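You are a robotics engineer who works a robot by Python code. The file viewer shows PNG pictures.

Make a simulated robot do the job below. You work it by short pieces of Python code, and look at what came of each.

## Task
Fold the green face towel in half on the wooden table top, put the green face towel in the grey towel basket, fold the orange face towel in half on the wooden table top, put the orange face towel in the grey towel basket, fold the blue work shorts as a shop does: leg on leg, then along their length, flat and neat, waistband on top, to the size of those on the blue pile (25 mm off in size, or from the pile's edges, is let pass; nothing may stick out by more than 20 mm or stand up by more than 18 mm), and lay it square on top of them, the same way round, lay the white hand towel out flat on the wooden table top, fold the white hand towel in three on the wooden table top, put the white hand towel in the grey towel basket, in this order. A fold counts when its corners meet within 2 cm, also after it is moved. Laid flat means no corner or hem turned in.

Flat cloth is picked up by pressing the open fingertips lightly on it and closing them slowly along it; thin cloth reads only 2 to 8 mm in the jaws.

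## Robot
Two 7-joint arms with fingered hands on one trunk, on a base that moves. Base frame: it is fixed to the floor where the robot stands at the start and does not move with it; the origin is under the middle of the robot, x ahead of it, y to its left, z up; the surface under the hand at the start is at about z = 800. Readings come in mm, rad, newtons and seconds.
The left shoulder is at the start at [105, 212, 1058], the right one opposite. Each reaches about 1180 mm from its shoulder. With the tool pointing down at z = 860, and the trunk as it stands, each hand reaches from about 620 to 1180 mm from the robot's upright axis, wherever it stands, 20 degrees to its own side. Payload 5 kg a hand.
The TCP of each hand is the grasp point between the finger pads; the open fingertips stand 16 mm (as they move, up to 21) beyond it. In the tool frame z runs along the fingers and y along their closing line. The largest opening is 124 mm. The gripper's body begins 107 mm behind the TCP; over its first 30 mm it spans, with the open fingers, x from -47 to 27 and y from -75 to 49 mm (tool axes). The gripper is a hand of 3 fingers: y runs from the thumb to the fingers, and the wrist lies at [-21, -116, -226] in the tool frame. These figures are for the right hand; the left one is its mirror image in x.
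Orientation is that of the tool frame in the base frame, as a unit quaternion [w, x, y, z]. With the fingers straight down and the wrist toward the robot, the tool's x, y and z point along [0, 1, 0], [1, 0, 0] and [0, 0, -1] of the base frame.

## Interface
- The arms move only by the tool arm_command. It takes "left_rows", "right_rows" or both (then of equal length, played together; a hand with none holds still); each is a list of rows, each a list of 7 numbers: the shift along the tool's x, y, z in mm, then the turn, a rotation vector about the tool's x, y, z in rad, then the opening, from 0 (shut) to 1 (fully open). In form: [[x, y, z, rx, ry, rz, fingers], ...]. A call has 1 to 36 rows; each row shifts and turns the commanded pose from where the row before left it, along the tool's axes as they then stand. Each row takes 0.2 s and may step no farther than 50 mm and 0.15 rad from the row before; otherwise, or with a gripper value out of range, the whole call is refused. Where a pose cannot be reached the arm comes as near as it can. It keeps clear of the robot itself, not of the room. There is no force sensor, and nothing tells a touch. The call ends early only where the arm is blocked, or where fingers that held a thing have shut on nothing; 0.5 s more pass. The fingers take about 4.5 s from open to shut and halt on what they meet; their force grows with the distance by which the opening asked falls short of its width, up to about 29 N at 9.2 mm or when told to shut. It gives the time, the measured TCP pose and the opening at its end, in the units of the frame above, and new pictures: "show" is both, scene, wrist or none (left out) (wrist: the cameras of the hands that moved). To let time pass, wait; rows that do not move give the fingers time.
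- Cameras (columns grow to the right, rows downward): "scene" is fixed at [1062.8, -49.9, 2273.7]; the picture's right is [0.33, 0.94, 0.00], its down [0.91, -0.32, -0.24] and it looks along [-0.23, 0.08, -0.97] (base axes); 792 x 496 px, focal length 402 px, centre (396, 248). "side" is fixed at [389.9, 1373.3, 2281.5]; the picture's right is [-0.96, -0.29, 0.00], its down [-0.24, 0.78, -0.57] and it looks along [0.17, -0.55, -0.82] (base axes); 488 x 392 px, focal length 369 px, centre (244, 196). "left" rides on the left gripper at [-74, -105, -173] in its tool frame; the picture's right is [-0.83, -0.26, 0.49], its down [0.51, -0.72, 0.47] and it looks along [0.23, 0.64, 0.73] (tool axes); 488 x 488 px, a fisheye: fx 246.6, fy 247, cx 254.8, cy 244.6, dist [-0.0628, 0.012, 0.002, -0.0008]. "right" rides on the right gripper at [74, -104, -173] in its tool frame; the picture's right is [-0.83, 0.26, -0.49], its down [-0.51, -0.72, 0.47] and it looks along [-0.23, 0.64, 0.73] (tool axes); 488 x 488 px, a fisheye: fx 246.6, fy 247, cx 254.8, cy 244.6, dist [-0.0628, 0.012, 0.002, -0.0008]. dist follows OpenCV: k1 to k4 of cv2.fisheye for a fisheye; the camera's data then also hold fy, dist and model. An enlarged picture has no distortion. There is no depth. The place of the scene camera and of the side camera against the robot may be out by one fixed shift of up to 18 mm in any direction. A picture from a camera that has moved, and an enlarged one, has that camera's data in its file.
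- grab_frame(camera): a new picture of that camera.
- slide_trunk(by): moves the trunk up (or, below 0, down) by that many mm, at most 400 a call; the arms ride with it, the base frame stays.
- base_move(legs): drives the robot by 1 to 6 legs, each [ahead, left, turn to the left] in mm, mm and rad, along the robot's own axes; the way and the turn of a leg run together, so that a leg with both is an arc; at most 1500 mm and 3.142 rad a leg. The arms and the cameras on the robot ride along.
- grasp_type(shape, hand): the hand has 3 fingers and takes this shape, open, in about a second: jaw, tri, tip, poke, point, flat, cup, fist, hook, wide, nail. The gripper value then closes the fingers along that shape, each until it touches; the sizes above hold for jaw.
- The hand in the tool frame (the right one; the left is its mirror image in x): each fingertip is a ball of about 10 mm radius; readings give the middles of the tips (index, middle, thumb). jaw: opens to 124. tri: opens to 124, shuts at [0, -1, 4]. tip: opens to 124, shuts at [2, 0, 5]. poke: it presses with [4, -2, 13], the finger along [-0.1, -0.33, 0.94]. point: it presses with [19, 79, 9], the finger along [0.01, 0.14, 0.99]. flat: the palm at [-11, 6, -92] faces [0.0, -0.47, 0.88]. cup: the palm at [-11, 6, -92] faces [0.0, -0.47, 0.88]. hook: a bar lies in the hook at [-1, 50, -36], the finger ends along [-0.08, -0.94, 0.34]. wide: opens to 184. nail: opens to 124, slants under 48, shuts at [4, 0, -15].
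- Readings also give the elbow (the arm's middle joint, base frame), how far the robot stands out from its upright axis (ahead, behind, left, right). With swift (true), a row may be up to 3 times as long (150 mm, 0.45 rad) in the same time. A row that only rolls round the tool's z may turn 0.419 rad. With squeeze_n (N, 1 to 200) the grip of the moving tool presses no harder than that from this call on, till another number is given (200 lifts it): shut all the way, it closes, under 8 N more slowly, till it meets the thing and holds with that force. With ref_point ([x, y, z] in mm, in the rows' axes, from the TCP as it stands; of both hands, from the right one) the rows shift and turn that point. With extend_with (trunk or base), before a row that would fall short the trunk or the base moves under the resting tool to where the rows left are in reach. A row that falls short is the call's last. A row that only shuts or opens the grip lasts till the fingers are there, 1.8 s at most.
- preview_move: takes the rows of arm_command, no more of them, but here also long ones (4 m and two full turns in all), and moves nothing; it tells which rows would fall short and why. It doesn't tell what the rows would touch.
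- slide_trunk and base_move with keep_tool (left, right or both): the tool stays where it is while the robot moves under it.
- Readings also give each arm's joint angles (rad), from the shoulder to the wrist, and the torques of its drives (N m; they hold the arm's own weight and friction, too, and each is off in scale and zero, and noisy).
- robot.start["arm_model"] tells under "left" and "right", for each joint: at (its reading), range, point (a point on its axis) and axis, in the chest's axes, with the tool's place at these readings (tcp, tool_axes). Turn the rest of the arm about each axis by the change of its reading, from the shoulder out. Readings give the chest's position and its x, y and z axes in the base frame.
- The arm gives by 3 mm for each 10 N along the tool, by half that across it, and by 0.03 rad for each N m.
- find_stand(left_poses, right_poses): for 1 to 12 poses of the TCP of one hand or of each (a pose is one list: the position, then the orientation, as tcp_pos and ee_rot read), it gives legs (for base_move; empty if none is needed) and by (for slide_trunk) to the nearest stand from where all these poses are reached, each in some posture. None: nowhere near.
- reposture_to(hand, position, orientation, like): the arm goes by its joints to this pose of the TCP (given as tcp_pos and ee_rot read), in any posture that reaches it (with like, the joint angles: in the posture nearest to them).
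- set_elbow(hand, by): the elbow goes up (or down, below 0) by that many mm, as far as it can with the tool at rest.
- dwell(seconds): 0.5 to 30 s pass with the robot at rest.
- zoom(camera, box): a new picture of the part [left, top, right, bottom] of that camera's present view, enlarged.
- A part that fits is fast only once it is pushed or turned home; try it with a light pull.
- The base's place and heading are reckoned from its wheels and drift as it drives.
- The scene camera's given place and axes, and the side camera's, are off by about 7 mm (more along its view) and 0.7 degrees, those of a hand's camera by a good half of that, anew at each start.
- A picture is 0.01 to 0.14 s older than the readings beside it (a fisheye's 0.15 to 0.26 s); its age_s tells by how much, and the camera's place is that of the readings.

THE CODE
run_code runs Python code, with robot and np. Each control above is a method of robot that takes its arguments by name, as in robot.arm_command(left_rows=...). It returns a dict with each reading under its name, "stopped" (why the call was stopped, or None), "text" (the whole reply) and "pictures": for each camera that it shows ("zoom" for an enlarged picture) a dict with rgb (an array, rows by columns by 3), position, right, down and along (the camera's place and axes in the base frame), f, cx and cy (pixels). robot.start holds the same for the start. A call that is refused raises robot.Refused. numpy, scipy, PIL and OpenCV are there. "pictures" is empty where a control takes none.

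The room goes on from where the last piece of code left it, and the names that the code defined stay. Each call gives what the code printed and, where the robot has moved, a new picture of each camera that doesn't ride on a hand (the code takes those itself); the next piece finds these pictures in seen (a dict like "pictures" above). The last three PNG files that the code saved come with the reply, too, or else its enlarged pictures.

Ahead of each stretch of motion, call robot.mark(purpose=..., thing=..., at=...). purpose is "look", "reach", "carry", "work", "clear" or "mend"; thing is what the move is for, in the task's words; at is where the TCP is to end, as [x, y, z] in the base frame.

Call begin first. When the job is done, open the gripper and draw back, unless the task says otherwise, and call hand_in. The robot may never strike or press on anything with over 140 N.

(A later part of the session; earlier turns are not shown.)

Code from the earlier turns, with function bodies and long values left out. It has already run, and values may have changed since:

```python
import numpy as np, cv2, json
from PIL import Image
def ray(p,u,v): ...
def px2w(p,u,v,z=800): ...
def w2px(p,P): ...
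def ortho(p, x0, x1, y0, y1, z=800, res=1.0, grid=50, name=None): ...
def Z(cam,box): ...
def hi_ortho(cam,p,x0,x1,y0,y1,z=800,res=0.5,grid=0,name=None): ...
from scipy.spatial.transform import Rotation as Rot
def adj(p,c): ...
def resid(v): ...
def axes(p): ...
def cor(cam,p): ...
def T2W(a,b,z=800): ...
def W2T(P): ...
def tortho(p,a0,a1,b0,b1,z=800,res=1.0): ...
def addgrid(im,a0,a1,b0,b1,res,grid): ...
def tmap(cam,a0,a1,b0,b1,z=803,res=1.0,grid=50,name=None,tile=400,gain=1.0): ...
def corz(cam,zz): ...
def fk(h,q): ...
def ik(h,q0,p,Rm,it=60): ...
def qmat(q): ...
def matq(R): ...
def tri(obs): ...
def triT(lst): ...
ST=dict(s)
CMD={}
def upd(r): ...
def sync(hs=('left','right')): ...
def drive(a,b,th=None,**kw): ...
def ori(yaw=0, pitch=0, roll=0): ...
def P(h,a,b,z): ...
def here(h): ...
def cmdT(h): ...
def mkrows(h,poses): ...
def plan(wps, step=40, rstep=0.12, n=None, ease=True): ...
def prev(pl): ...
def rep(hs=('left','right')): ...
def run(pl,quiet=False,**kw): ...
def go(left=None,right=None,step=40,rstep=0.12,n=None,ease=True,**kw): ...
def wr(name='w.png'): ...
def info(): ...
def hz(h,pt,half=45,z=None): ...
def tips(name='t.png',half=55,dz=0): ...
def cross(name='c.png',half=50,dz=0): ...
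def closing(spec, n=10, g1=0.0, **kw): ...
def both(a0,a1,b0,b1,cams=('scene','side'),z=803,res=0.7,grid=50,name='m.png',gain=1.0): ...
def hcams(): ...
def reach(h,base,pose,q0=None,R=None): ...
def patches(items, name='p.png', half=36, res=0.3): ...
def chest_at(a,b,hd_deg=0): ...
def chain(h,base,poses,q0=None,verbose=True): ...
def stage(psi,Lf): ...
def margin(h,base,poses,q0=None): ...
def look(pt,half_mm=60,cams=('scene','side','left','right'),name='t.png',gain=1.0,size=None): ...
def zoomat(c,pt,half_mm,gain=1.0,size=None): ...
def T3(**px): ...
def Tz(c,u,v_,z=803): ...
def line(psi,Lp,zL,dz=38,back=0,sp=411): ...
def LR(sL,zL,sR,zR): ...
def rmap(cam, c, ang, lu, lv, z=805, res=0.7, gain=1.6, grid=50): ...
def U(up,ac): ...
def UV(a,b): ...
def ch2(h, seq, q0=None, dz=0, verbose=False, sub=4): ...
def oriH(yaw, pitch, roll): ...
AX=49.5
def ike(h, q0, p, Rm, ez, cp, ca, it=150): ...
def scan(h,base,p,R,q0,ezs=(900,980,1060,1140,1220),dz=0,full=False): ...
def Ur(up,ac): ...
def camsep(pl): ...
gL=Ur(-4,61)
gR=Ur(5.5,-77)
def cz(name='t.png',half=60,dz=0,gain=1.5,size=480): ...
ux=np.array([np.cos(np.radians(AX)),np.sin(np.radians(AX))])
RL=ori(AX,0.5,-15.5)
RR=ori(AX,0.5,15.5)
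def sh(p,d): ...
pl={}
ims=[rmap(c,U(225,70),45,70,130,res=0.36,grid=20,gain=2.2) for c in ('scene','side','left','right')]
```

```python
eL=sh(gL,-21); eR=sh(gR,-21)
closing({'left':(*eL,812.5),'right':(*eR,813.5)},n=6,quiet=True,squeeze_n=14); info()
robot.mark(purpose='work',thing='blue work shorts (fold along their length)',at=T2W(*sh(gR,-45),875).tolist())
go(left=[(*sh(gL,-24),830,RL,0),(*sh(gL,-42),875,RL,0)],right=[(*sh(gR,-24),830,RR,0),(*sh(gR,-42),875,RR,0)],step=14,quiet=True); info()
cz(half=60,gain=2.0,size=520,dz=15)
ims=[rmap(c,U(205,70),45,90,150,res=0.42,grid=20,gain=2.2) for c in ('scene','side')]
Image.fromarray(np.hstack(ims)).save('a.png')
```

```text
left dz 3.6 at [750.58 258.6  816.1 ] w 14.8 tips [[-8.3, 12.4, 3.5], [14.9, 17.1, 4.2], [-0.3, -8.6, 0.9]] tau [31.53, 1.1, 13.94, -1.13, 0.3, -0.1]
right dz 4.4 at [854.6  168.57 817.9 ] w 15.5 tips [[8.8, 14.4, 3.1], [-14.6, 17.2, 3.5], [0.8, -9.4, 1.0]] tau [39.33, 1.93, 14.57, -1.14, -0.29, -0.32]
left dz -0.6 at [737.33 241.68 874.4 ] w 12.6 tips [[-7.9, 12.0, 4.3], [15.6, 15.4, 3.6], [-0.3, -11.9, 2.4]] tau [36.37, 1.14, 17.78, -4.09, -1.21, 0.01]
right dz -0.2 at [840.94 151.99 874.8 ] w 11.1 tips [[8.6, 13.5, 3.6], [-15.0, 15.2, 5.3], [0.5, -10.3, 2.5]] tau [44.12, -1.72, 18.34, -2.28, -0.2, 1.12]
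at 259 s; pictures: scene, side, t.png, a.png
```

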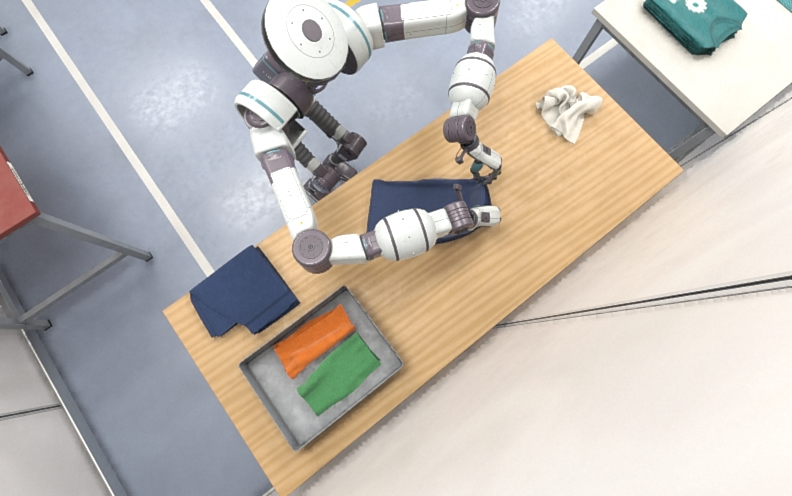

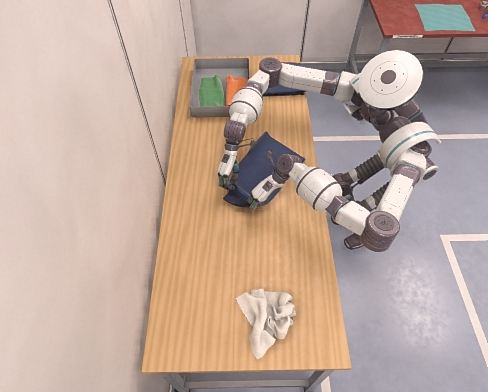

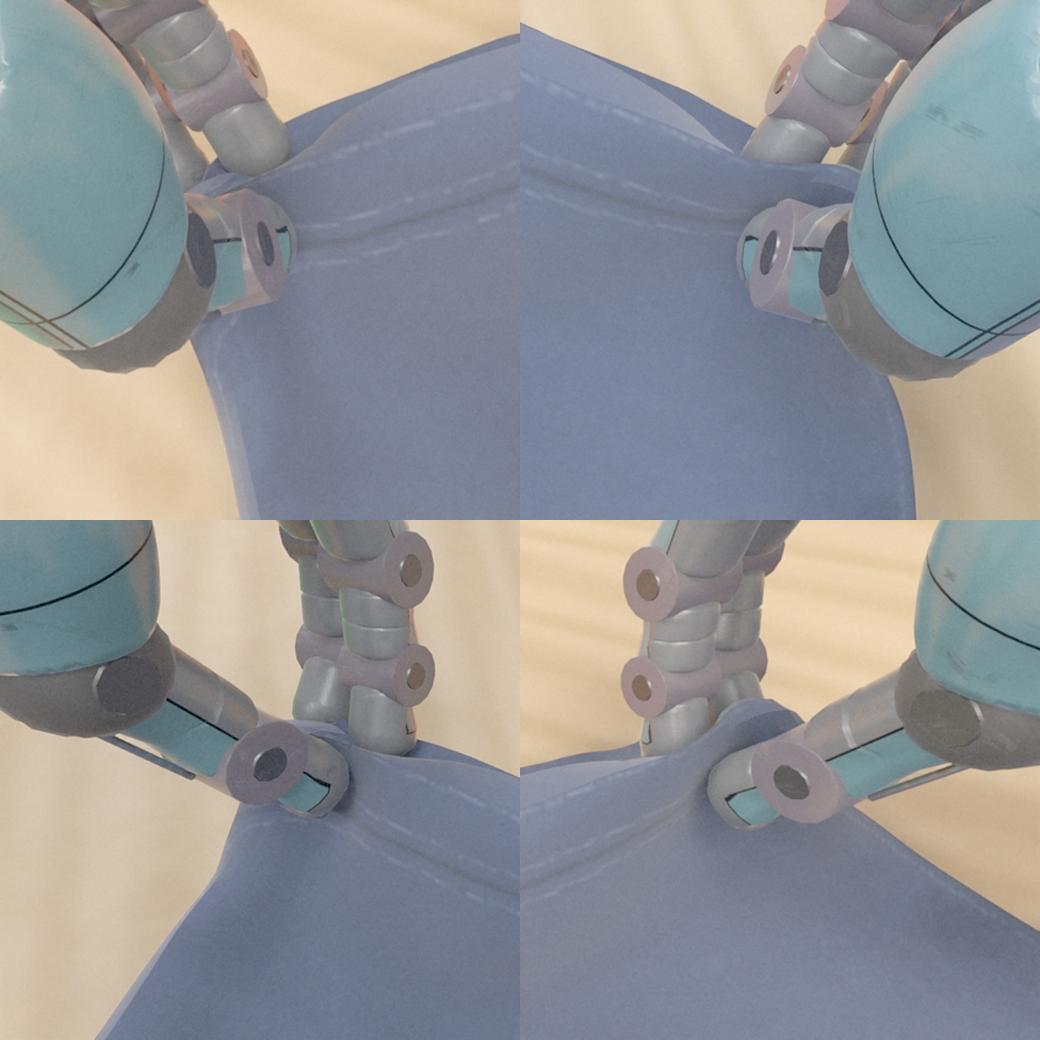

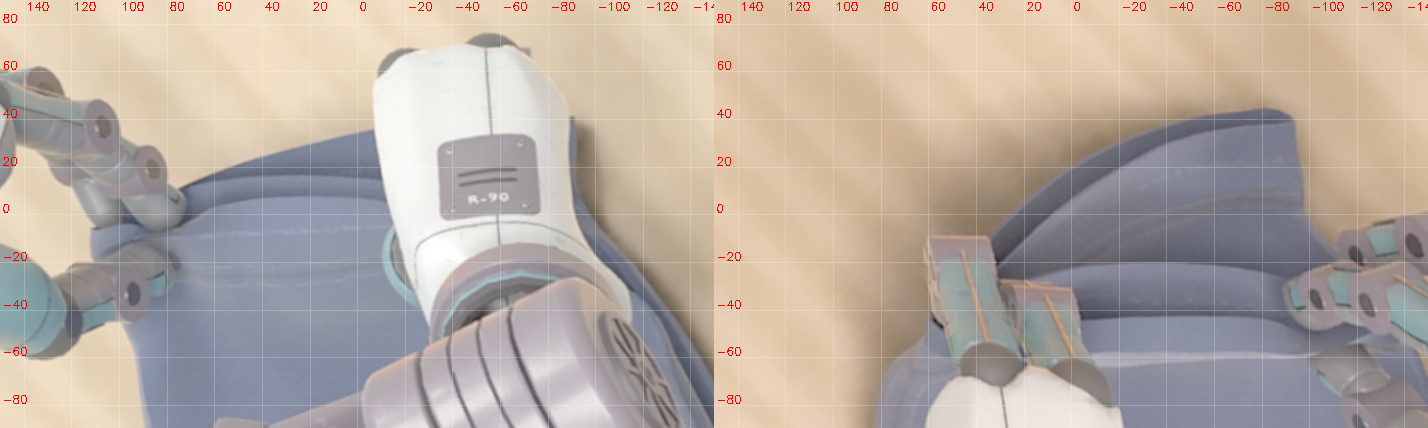

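```python
robot.mark(purpose='mend',thing='blue work shorts (waistband, lower leg not caught)',at=T2W(*sh(gR,-14),824).tolist())
RR=ori(AX,3.5,15.5)
go(left=[(*sh(gL,-20),821,RL,0)],right=[(*sh(gR,-20),823,RR,0)],step=18,quiet=True)
closing({'right':(*sh(gR,-13),825)},n=12,g1=0.57,quiet=True); info()
cz(half=60,gain=2.0,size=520,dz=10)
ims=[rmap(c,U(225,70),45,70,130,res=0.36,grid=20,gain=2.2) for c in ('scene','side','left','right')]
Image.fromarray(np.vstack([np.hstack(ims[:2]),np.hstack(ims[2:])])).save('a.png')
```

```text
left dz 0.1 at [751.15 258.73 821.1 ] w 12.7 tips [[-7.9, 12.0, 4.3], [15.6, 15.4, 3.6], [0.8, -11.1, 1.6]] tau [36.34, 1.33, 17.72, -2.83, -1.13, 0.62]
right dz -0.9 at [860.01 173.48 824.1 ] w 68.6 tips [[9.0, 44.2, 5.2], [-15.2, 44.0, 4.6], [-0.4, -45.9, 3.5]] tau [45.6, -0.96, 19.9, 1.32, -0.18, 1.51]
at 266 s; pictures: scene, side, t.png, a.png
```

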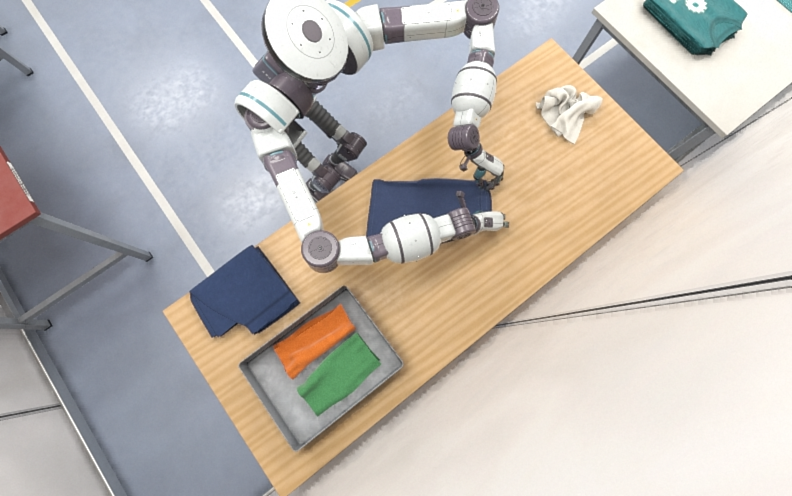

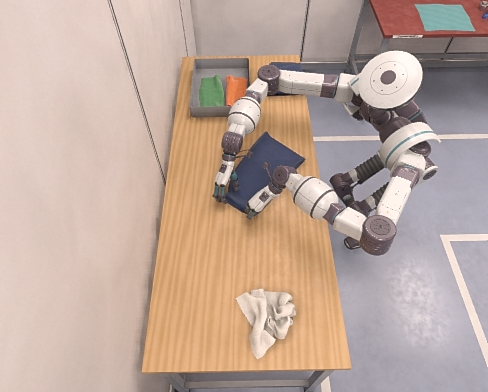

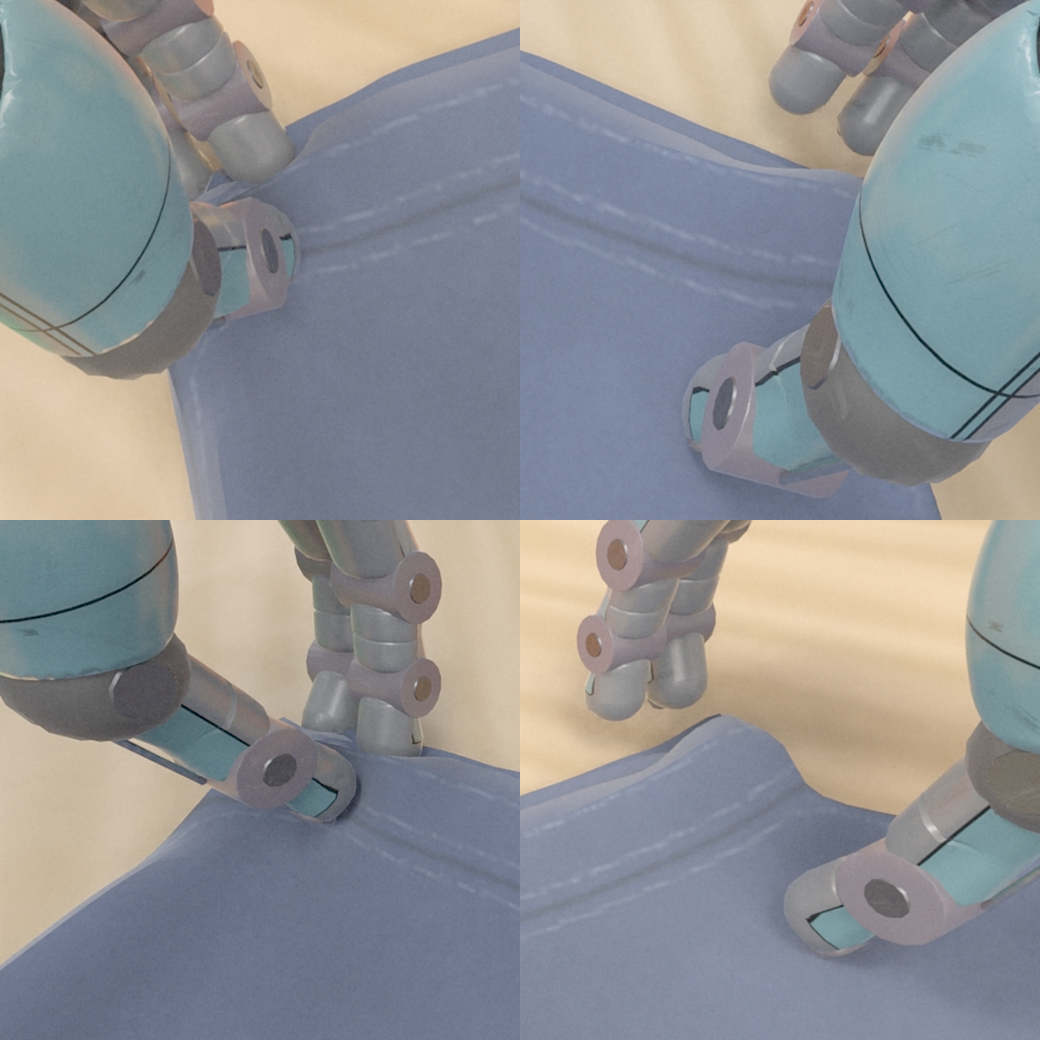

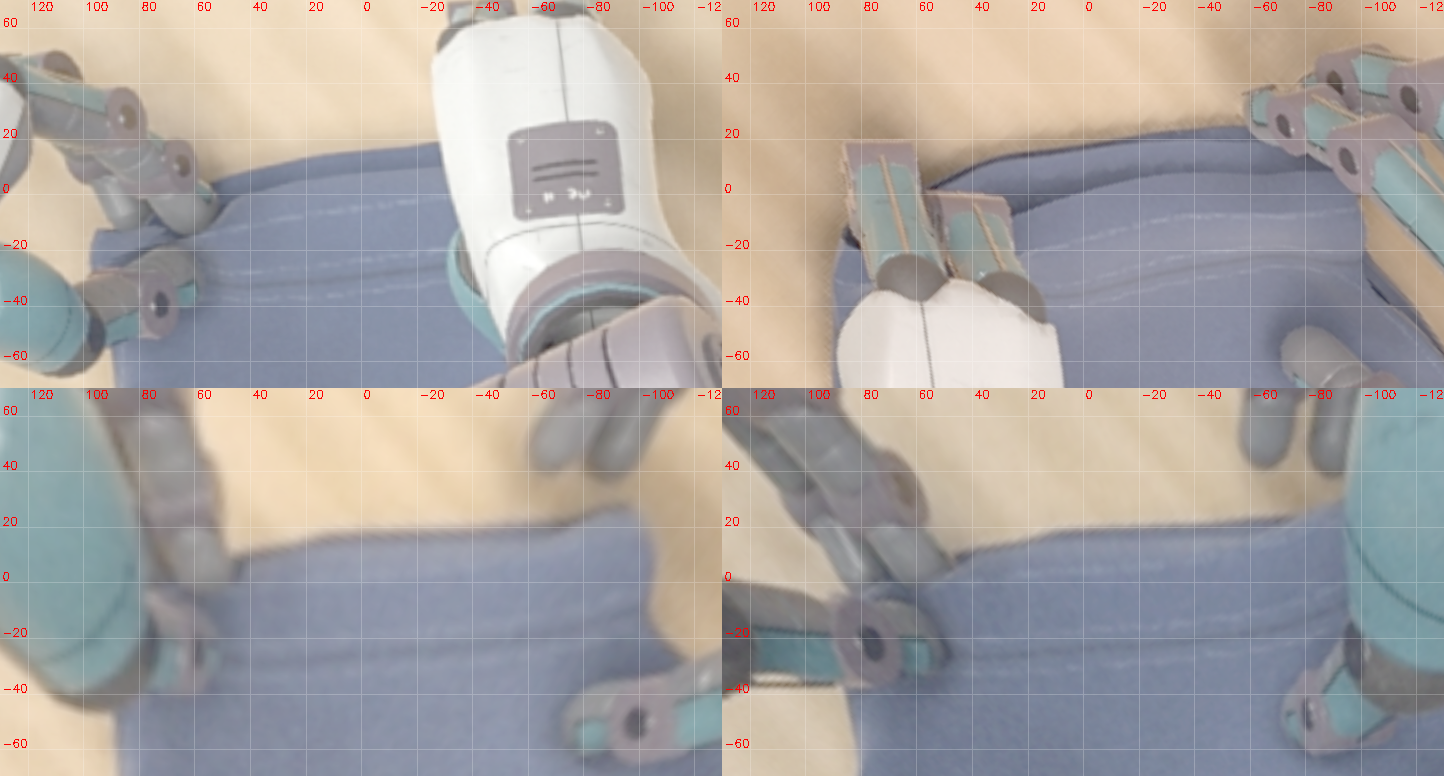

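```python
RL=ori(AX,0.5,-21); gR2=Ur(-8,-73.5)
go(left=[(*sh(gL,-20),822,RL,0)],right=[(*gR2,821,ori(AX,1,9),0.57),(*gR2,812.5,ori(AX,1,9),0.57)],n=4,quiet=True); info()
gs=np.linspace(0.57,0.33,8)[1:]
pl={'right':[(P('right',*sh(gR2,-75*(0.57-g)),812.5-3*(0.57-g)),ori(AX,1+7*(0.57-g),9),g) for g in gs]}
run(pl,quiet=True,squeeze_n=14); info()
cz(half=55,gain=2.0,size=520,dz=5)
ims=[rmap(c,U(225,70),45,70,130,res=0.36,grid=20,gain=2.2) for c in ('scene','side','left','right')]
Image.fromarray(np.vstack([np.hstack(ims[:2]),np.hstack(ims[2:])])).save('a.png')
```

```text
Traceback (most recent call last):
  File "code105", line 2, in <module>
    go(left=[(*sh(gL,-20),822,RL,0)],right=[(*gR2,821,ori(AX,1,9),0.57),(*gR2,812.5,ori(AX,1,9),0.57)],n=4,quiet=True); info()
    ~~^^^^^^^^^^^^^^^^^^^^^^^^^^^^^^^^^^^^^^^^^^^^^^^^^^^^^^^^^^^^^^^^^^^^^^^^^^^^^^^^^^^^^^^^^^^^^^^^^^^^^^^^^^^^^^^^
  File "code12", line 60, in go
    return run(plan(w,step,rstep,n,ease),**kw)
               ~~~~^^^^^^^^^^^^^^^^^^^^^
  File "code12", line 28, in plan
    seg=np.max([np.maximum(np.linalg.norm(np.diff(D[h][0],axis=0),axis=1)/step,(D[h][1][:-1].inv()*D[h][1][1:]).magnitude()/rstep) for h in hs],axis=0)
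ValueError: setting an array element with a sequence. The requested array has an inhomogeneous shape after 1 dimensions. The detected shape was (2,) + inhomogeneous part.
at 266 s; pictures: none, as the robot has not moved
```

```python
go(left=[(*sh(gL,-20),822,RL,0)]*2,right=[(*gR2,821,ori(AX,1,9),0.57),(*gR2,812.5,ori(AX,1,9),0.57)],n=4,quiet=True); info()
gs=np.linspace(0.57,0.33,8)[1:]
pl={'right':[(P('right',*sh(gR2,-75*(0.57-g)),812.5-3*(0.57-g)),ori(AX,1+7*(0.57-g),9),g) for g in gs]}
run(pl,quiet=True,squeeze_n=14); info()
cz(half=55,gain=2.0,size=520,dz=5)
ims=[rmap(c,U(225,70),45,70,130,res=0.36,grid=20,gain=2.2) for c in ('scene','side','left','right')]
Image.fromarray(np.vstack([np.hstack(ims[:2]),np.hstack(ims[2:])])).save('a.png')
```

```text
left dz -0.1 at [750.81 258.   821.9 ] w 12.6 tips [[-7.9, 12.0, 4.3], [15.6, 15.4, 3.6], [0.8, -11.1, 1.6]] tau [35.64, 1.71, 18.38, -1.89, -1.28, 0.57]
right dz 5.5 at [856.7  176.29 818.  ] w 70.6 tips [[9.0, 44.2, 5.2], [-15.0, 45.2, 4.7], [0.4, -45.9, 4.1]] tau [38.78, -1.02, 12.88, -0.67, -0.18, 0.16]
left dz -0.1 at [750.84 258.09 821.9 ] w 12.6 tips [[-7.9, 12.0, 4.3], [15.6, 15.4, 3.6], [0.8, -11.1, 1.6]] tau [35.83, 2.05, 17.99, -2.42, -1.28, 0.51]
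right dz 5.2 at [844.76 163.58 817.  ] w 37.0 tips [[7.7, 27.5, 5.3], [-15.6, 28.2, 4.0], [0.9, -22.2, 2.2]] tau [36.78, -0.88, 13.27, -1.18, -0.23, -0.08]
at 270 s; pictures: scene, side, t.png, a.png
```

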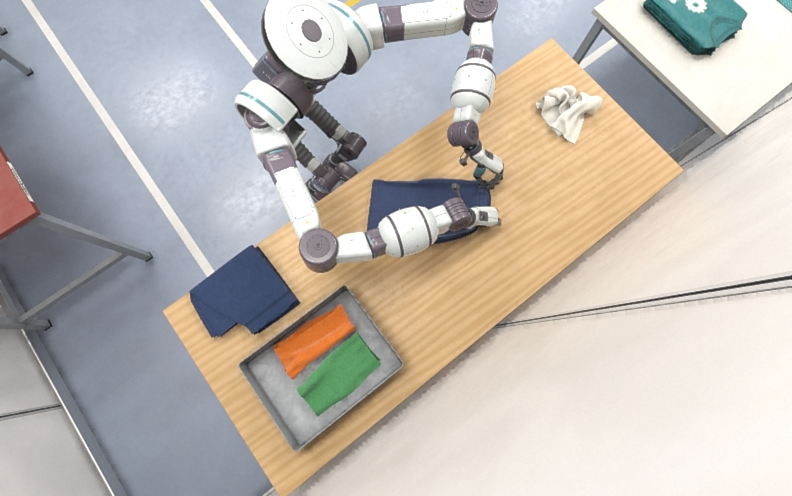

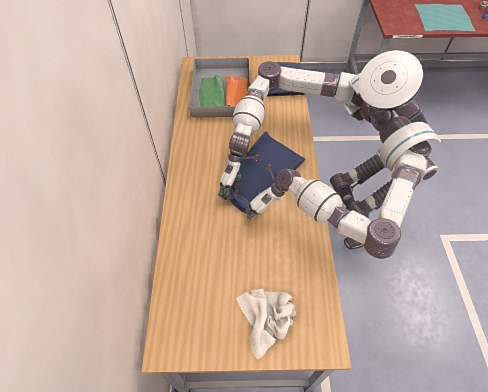

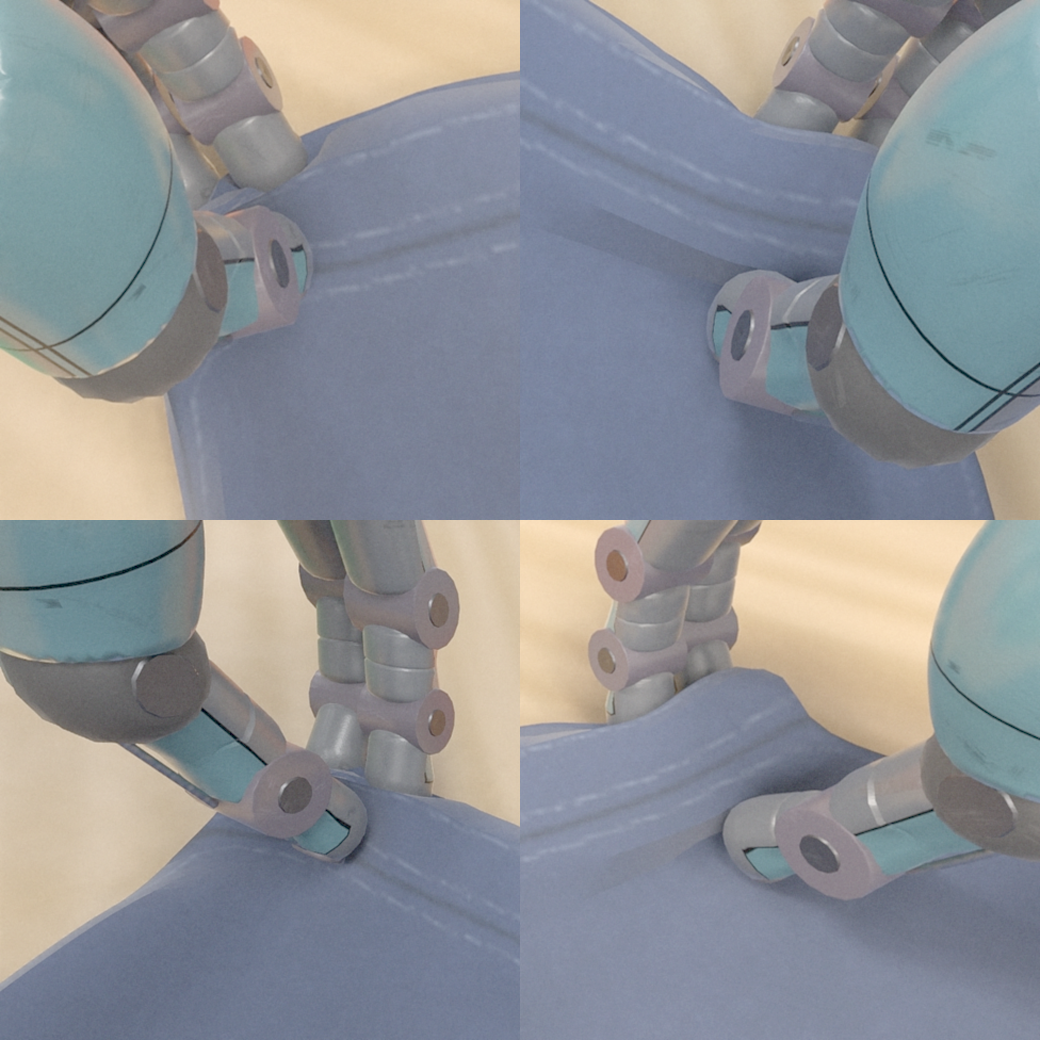

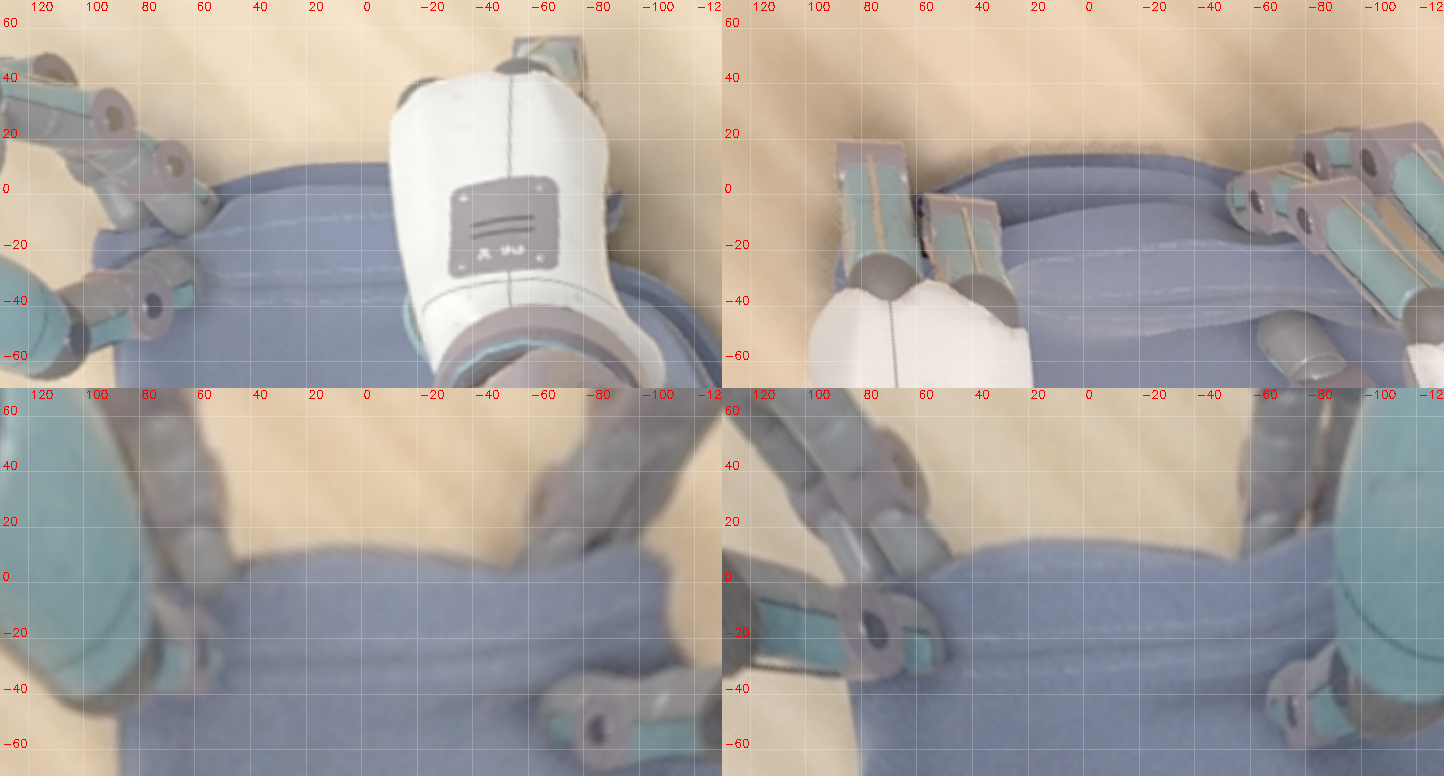

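```python
gs=np.linspace(0.33,0.0,10)[1:]
pl={'right':[(P('right',*sh(gR2,-18-15*min(1,(0.33-g)/0.22)),811.8-2*(0.33-g)),ori(AX,2.7+5*(0.33-g),9),g) for g in gs]}
pl['right']+=[pl['right'][-1]]*2
run(pl,quiet=True,squeeze_n=14); info()
RR=ori(AX,4.3,9); RL=ori(AX,2,-21)
eL=sh(gL,-20); eR=sh(gR2,-33)
go(left=[(*sh(eL,-3),830,RL,0),(*sh(eL,-22),885,RL,0)],right=[(*sh(eR,-3),830,RR,0),(*sh(eR,-18),876,RR,0)],step=14,quiet=True); info()
cz(half=60,gain=2.0,size=520,dz=15)
ims=[rmap(c,U(205,70),45,90,150,res=0.42,grid=20,gain=2.2) for c in ('scene','side')]
Image.fromarray(np.hstack(ims)).save('a.png')
```

```text
left dz -0.2 at [751.01 257.94 821.8 ] w 12.7 tips [[-7.9, 12.0, 4.3], [15.6, 15.4, 3.6], [0.8, -11.1, 1.6]] tau [36.56, 1.12, 17.83, -2.55, -1.21, 0.34]
right dz 5.1 at [834.96 151.97 816.2 ] w 16.8 tips [[7.8, 17.2, 4.3], [-16.6, 17.2, 3.9], [1.9, -10.8, 0.9]] tau [35.65, 0.35, 12.89, -0.21, -0.23, -0.18]
left dz -0.2 at [736.99 241.26 884.8 ] w 12.6 tips [[-7.9, 12.0, 4.3], [15.6, 15.4, 3.6], [0.8, -11.7, 2.3]] tau [35.9, 1.92, 17.73, -4.0, -1.33, 0.34]
right dz -0.4 at [822.78 137.13 875.6 ] w 14.6 tips [[9.2, 15.6, 4.4], [-15.5, 14.3, 4.1], [1.9, -10.8, 0.9]] tau [42.67, -2.27, 18.6, -2.51, -0.48, 1.44]
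at 276 s; pictures: scene, side, t.png, a.png
```

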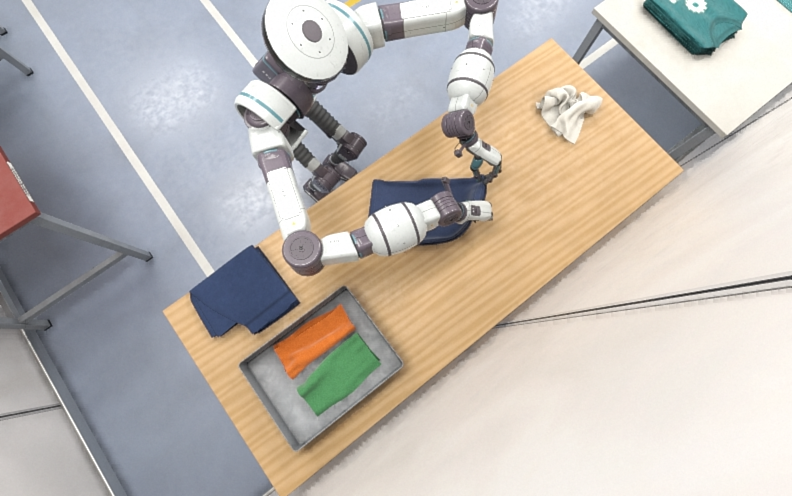

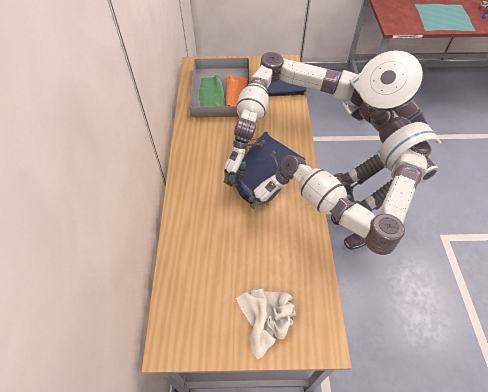

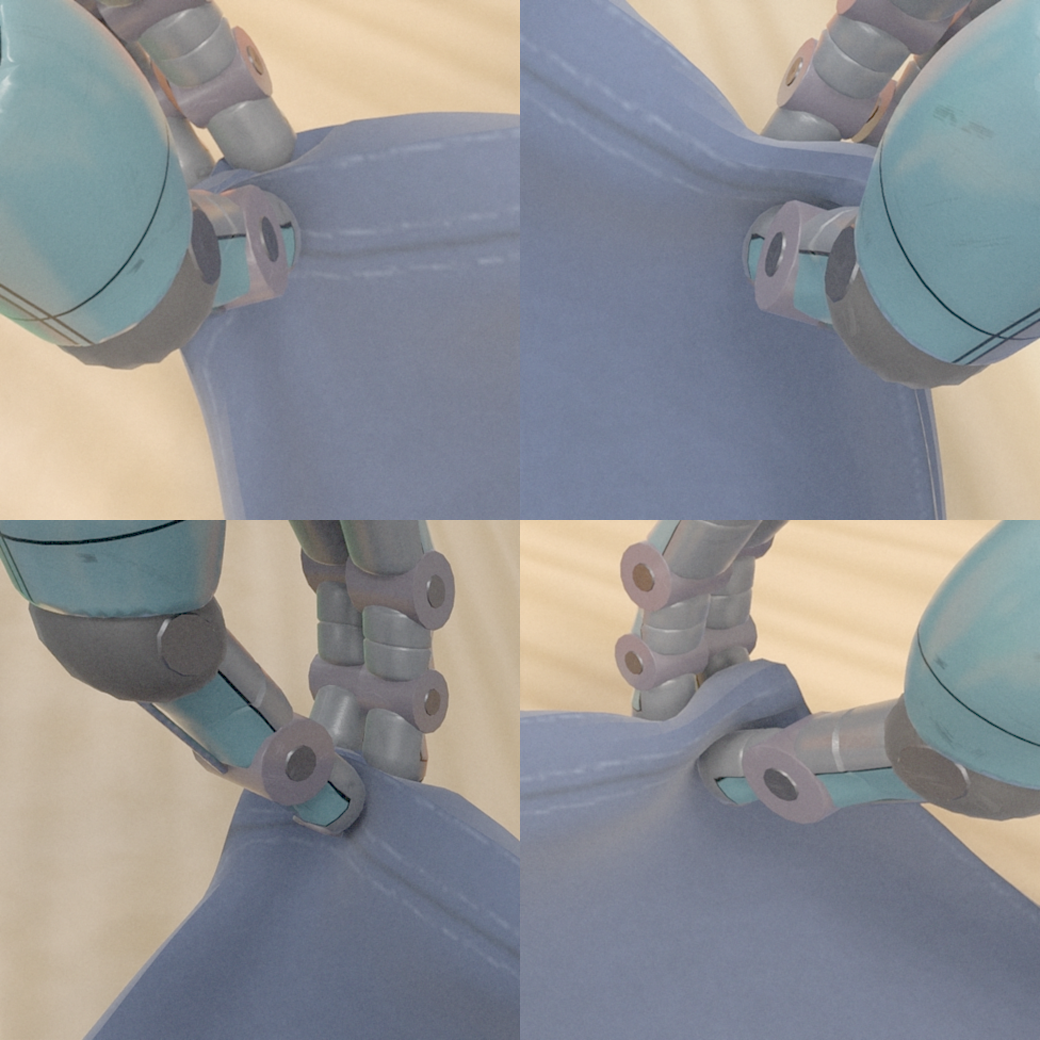

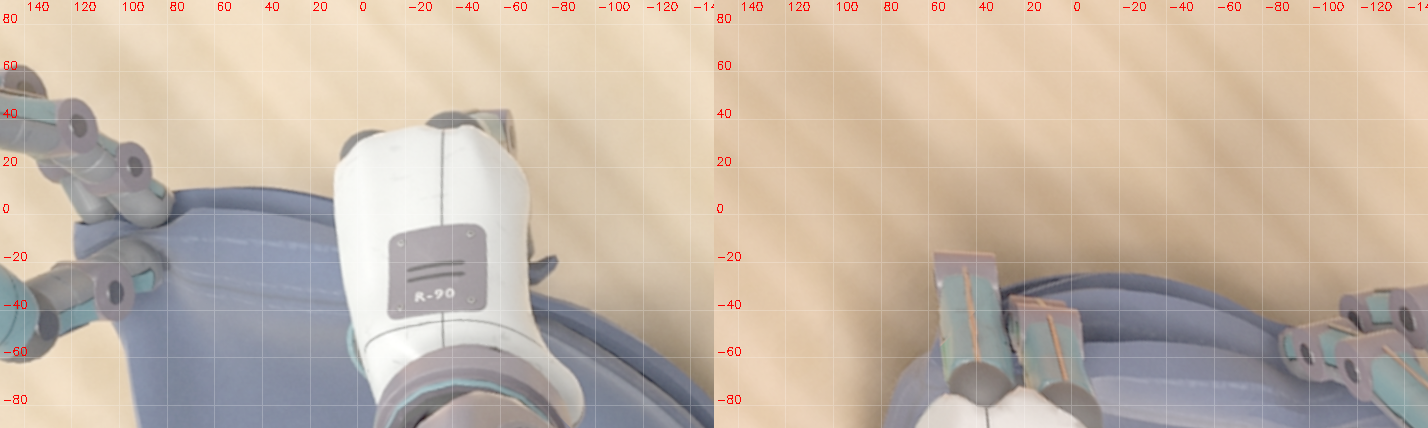

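```python
def pair(a,b,z,yaw,phi,pit,dl=27.0,sep=134.0,g=0,rl=-20,rr=10):
    u=np.array([np.cos(np.radians(yaw)),np.sin(np.radians(yaw)),0]); lat=np.array([-u[1],u[0],0]); d=np.cos(np.radians(phi))*u+np.sin(np.radians(phi))*np.array([0,0,1.])
    c=np.array([a,b,z],float)
    return (*(c+sep/2*lat+dl/2*d),ori(yaw,pit,rl),g),(*(c-sep/2*lat-dl/2*d),ori(yaw,pit,rr),g)
def pplan(ws,**kw):
    ps=[pair(*w) if not isinstance(w,dict) else pair(**w) for w in ws]
    return plan({'left':[p[0] for p in ps],'right':[p[1] for p in ps]},**kw)
pl=pplan([(752,156,1000,47,60,8),(725,110,1150,42,80,18),(705,70,1265,35,90,28),(700,60,1300,30,90,30)],step=26)
print(camsep(pl)); r=prev(pl)
if 'every row is in reach' in r['text']:
    robot.mark(purpose='work',thing='blue work shorts (hang from the waistband to fold along their length)',at=T2W(733,2,1287).tolist())
    run(pl); info(); print(W2T(ST['left_elbow']),W2T(ST['right_elbow'])); wr()
    look((690,40,1060),300,cams=('scene','side'),size=700,gain=1.5)
```

```text
[89, 89, 88, 88, 88, 87, 87, 87, 87, 87, 87, 87, 87, 87, 87, 87, 88, 88, 87, 87, 87, 87]
22 rows: every row is in reach
left fingertips at the last pose, as now bent (base frame): [[609.0, 300.0, 1319.0], [599.0, 320.0, 1314.0], [590.0, 291.0, 1306.0]]
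right fingertips at the last pose, as now bent (base frame): [[697.0, 221.0, 1297.0], [716.0, 206.0, 1293.0], [687.0, 199.0, 1285.0]]
t 280.8
left at [ 666.83  118.29 1313.8 ] cmd [ 666.5   118.02 1313.5 ] w 10.2 q [-0.29  2.46  1.78  2.06  1.11 -1.56  1.62]
right at [ 733.58    2.19 1286.6 ] cmd [ 733.5     1.98 1286.5 ] w 14.1 q [ 2.65  0.94 -1.2   2.02  1.29 -1.24  0.99]
left dz 0.3 at [ 666.83  118.29 1313.8 ] w 10.2 tips [[-7.9, 12.0, 4.3], [14.3, 14.6, 4.3], [0.0, -10.1, 4.0]] tau [28.24, 3.9, 13.93, -14.48, -2.0, 0.95]
right dz 0.1 at [ 733.58    2.19 1286.6 ] w 14.1 tips [[9.0, 14.6, 4.2], [-14.9, 13.8, 3.5], [1.1, -10.3, 0.3]] tau [30.78, -7.9, 13.66, -9.13, -1.59, 1.38]
[ 267.53  477.03 1296.9 ] [ 544.41 -550.49 1198.  ]
at 281 s; pictures: scene, side, w.png, t.png
```

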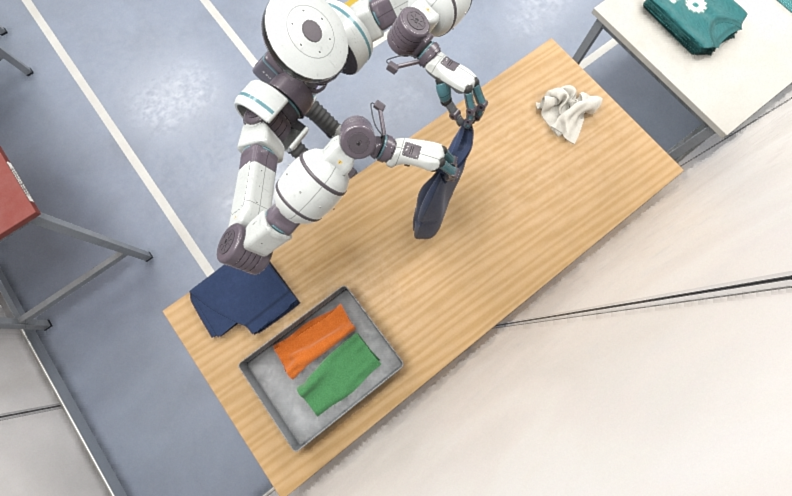

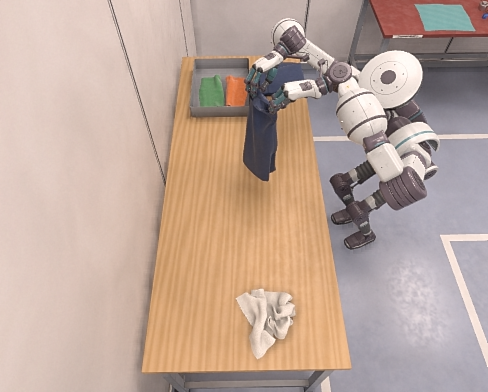

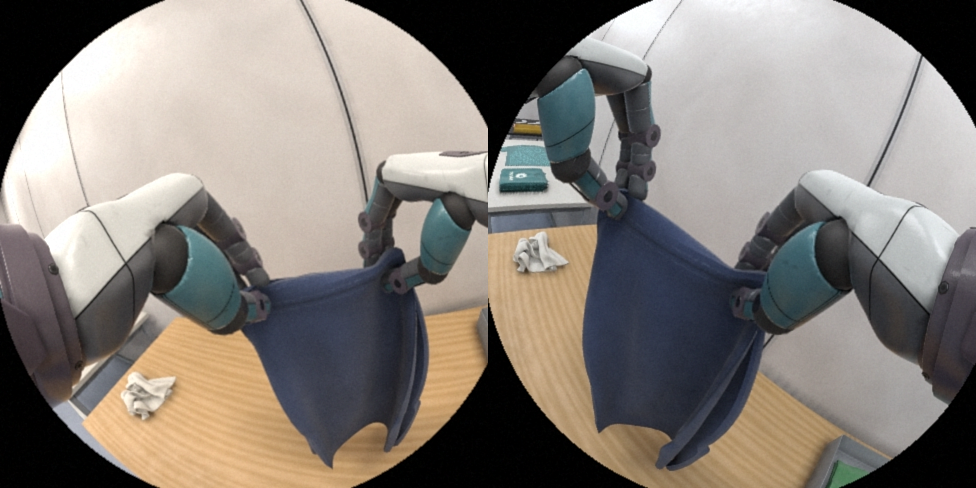

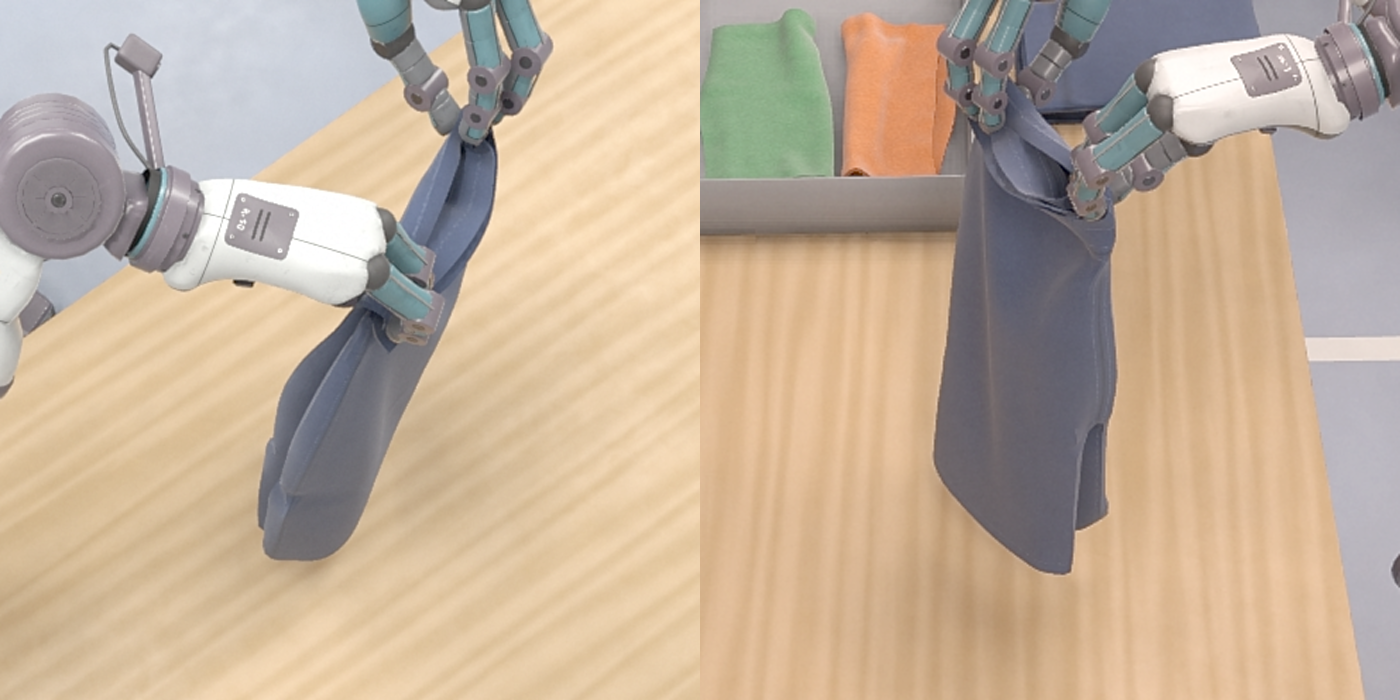

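```python
cz(half=55,gain=2.2,size=520,dz=10,name='g.png')
look((690,20,900),170,gain=2.0,size=640)
```

```text
at 285 s; pictures: g.png, t.png
```

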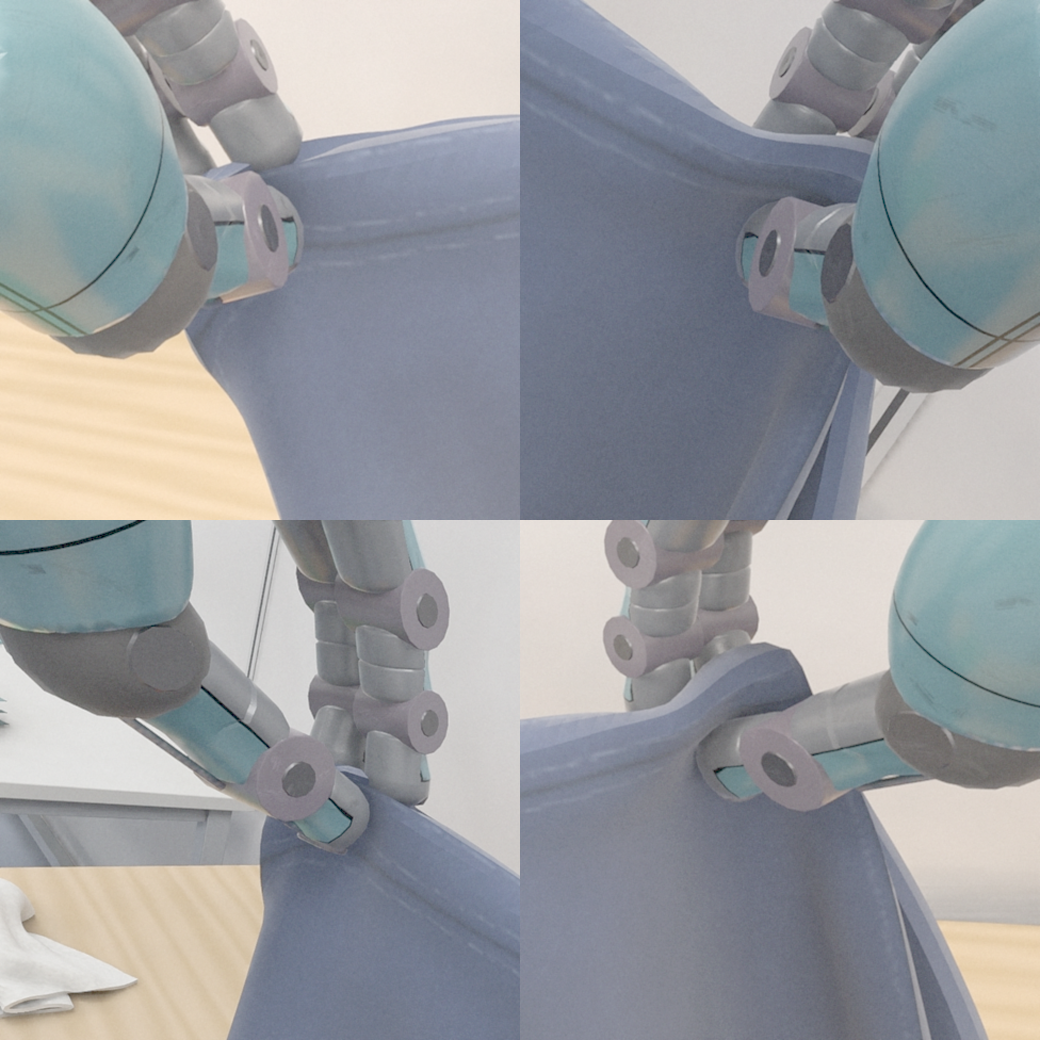

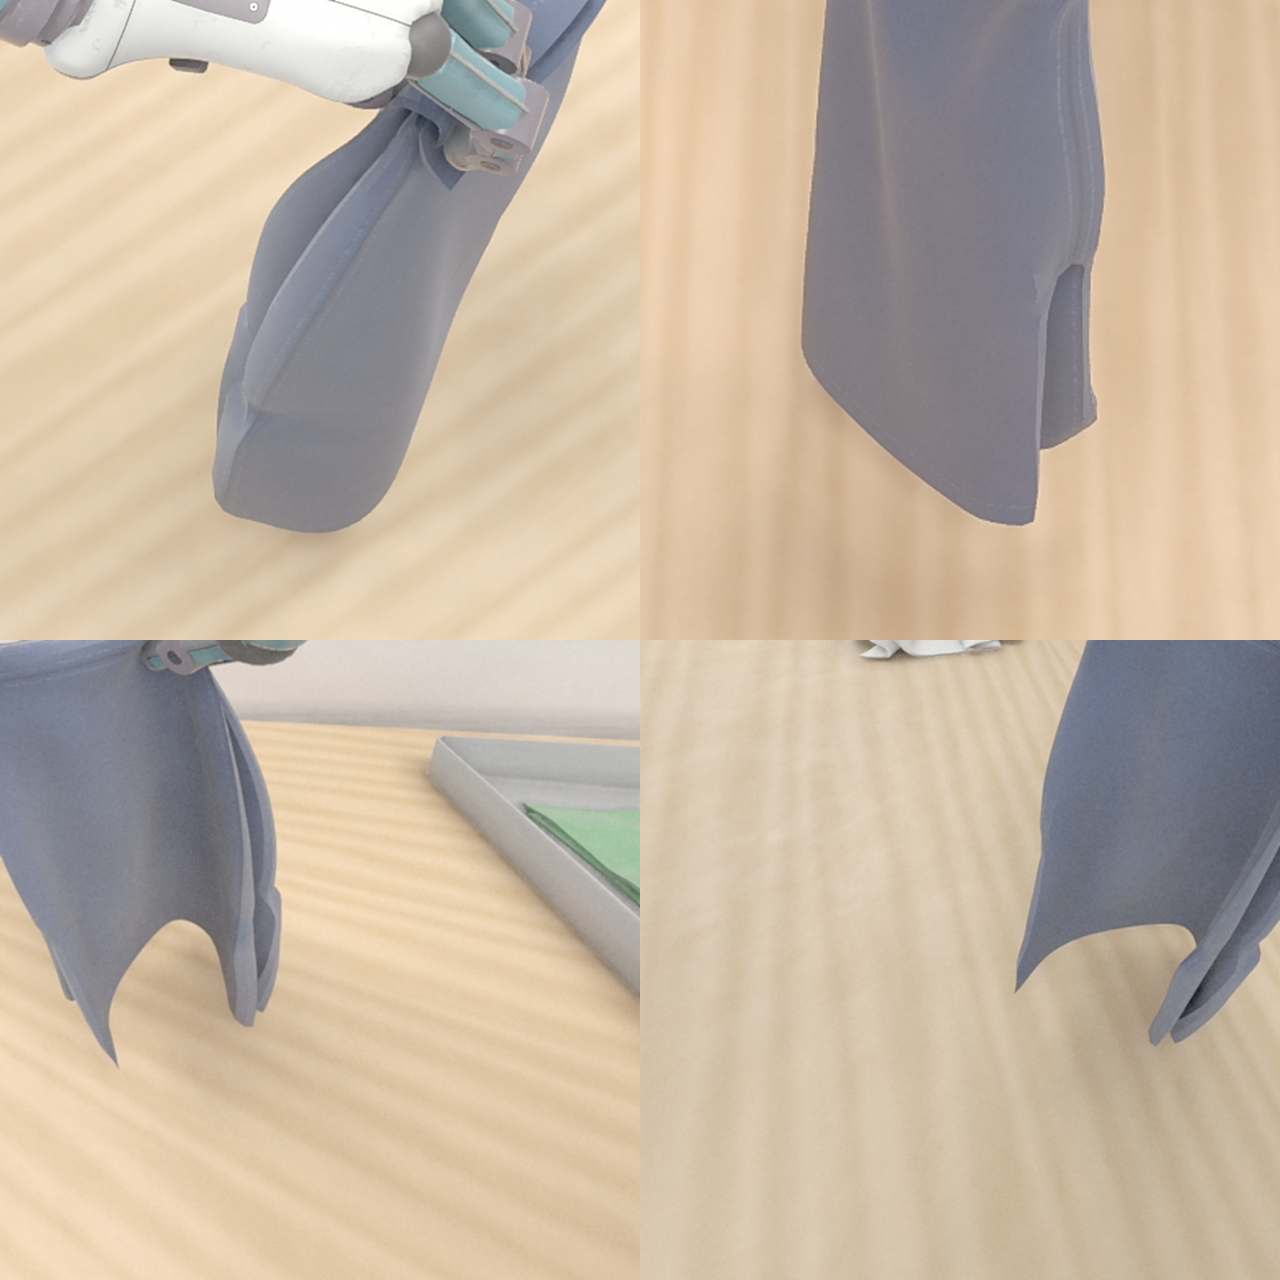

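```python
def rel(X,c=(700,60),yaw=30):
    d=np.array(X[:2])-c; u=np.array([np.cos(np.radians(yaw)),np.sin(np.radians(yaw))]); return 'fwd %.0f lat %.0f z %.0f'%(d@u,d@[-u[1],u[0]],X[2])
for nm,px in (('near inner',dict(left=(118,427),right=(376,353),side=(455,418))),('near inner2',dict(left=(118,427),right=(376,353))),('near outer',dict(left=(248,385),right=(517,405))),('far outer',dict(left=(262,372),right=(535,402),scene=(222,510))),('far inner',dict(left=(73,360),side=(392,520))),('crotch',dict(side=(435,262),right=(402,195))),('notch near',dict(left=(243,285),right=(552,315),scene=(245,305)))):
    X,e=T3(**px); print(nm,X,e,rel(X))
for cam,pts in (('left',[(113,380),(125,330),(150,295),(180,280),(210,295),(228,340)]),('right',[(390,325),(420,302),(470,288),(520,285),(550,295)])):
    print(cam,[rel(Tz(cam,u,v,860)) for u,v in pts])
print([rel(Tz('scene',u,v,860)) for u,v in [(222,510),(270,523),(320,532),(365,520),(390,480),(415,420)]])
print([rel(Tz('side',u,v,860)) for u,v in [(165,355),(220,415),(290,470),(350,518),(392,520)]])
```

```text
near inner [626.9  67.1 879.6] [2.0, 4.2, 3.0] fwd -60 lat 43 z 880
near inner2 [634.7  72.5 844.4] [0.7, 0.7] fwd -50 lat 43 z 844
near outer [721.9 -57.6 780.3] [0.5, 0.5] fwd -40 lat -113 z 780
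far outer [722.1 -69.  824.2] [1.2, 1.4, 0.3] fwd -45 lat -123 z 824
far inner [660.3 116.1 857.9] [2.4, 2.4] fwd -6 lat 68 z 858
crotch [ 646.7  107.7 1046.9] [0.6, 0.6] fwd -22 lat 68 z 1047
notch near [ 691.8  -40.6 1039.5] [1.3, 2.2, 2.2] fwd -57 lat -83 z 1040
left ['fwd -28 lat 32 z 860', 'fwd 2 lat -1 z 860', 'fwd 21 lat -47 z 860', 'fwd 25 lat -89 z 860', 'fwd 5 lat -110 z 860', 'fwd -29 lat -99 z 860']
right ['fwd -35 lat 45 z 860', 'fwd -15 lat 31 z 860', 'fwd 6 lat -9 z 860', 'fwd 22 lat -61 z 860', 'fwd 22 lat -99 z 860']
['fwd -43 lat -133 z 860', 'fwd -17 lat -129 z 860', 'fwd 10 lat -124 z 860', 'fwd 29 lat -108 z 860', 'fwd 33 lat -82 z 860', 'fwd 34 lat -46 z 860']
['fwd 37 lat -84 z 860', 'fwd 34 lat -34 z 860', 'fwd 21 lat 17 z 860', 'fwd 11 lat 59 z 860', 'fwd -7 lat 72 z 860']
at 285 s; pictures: none, as the robot has not moved
```

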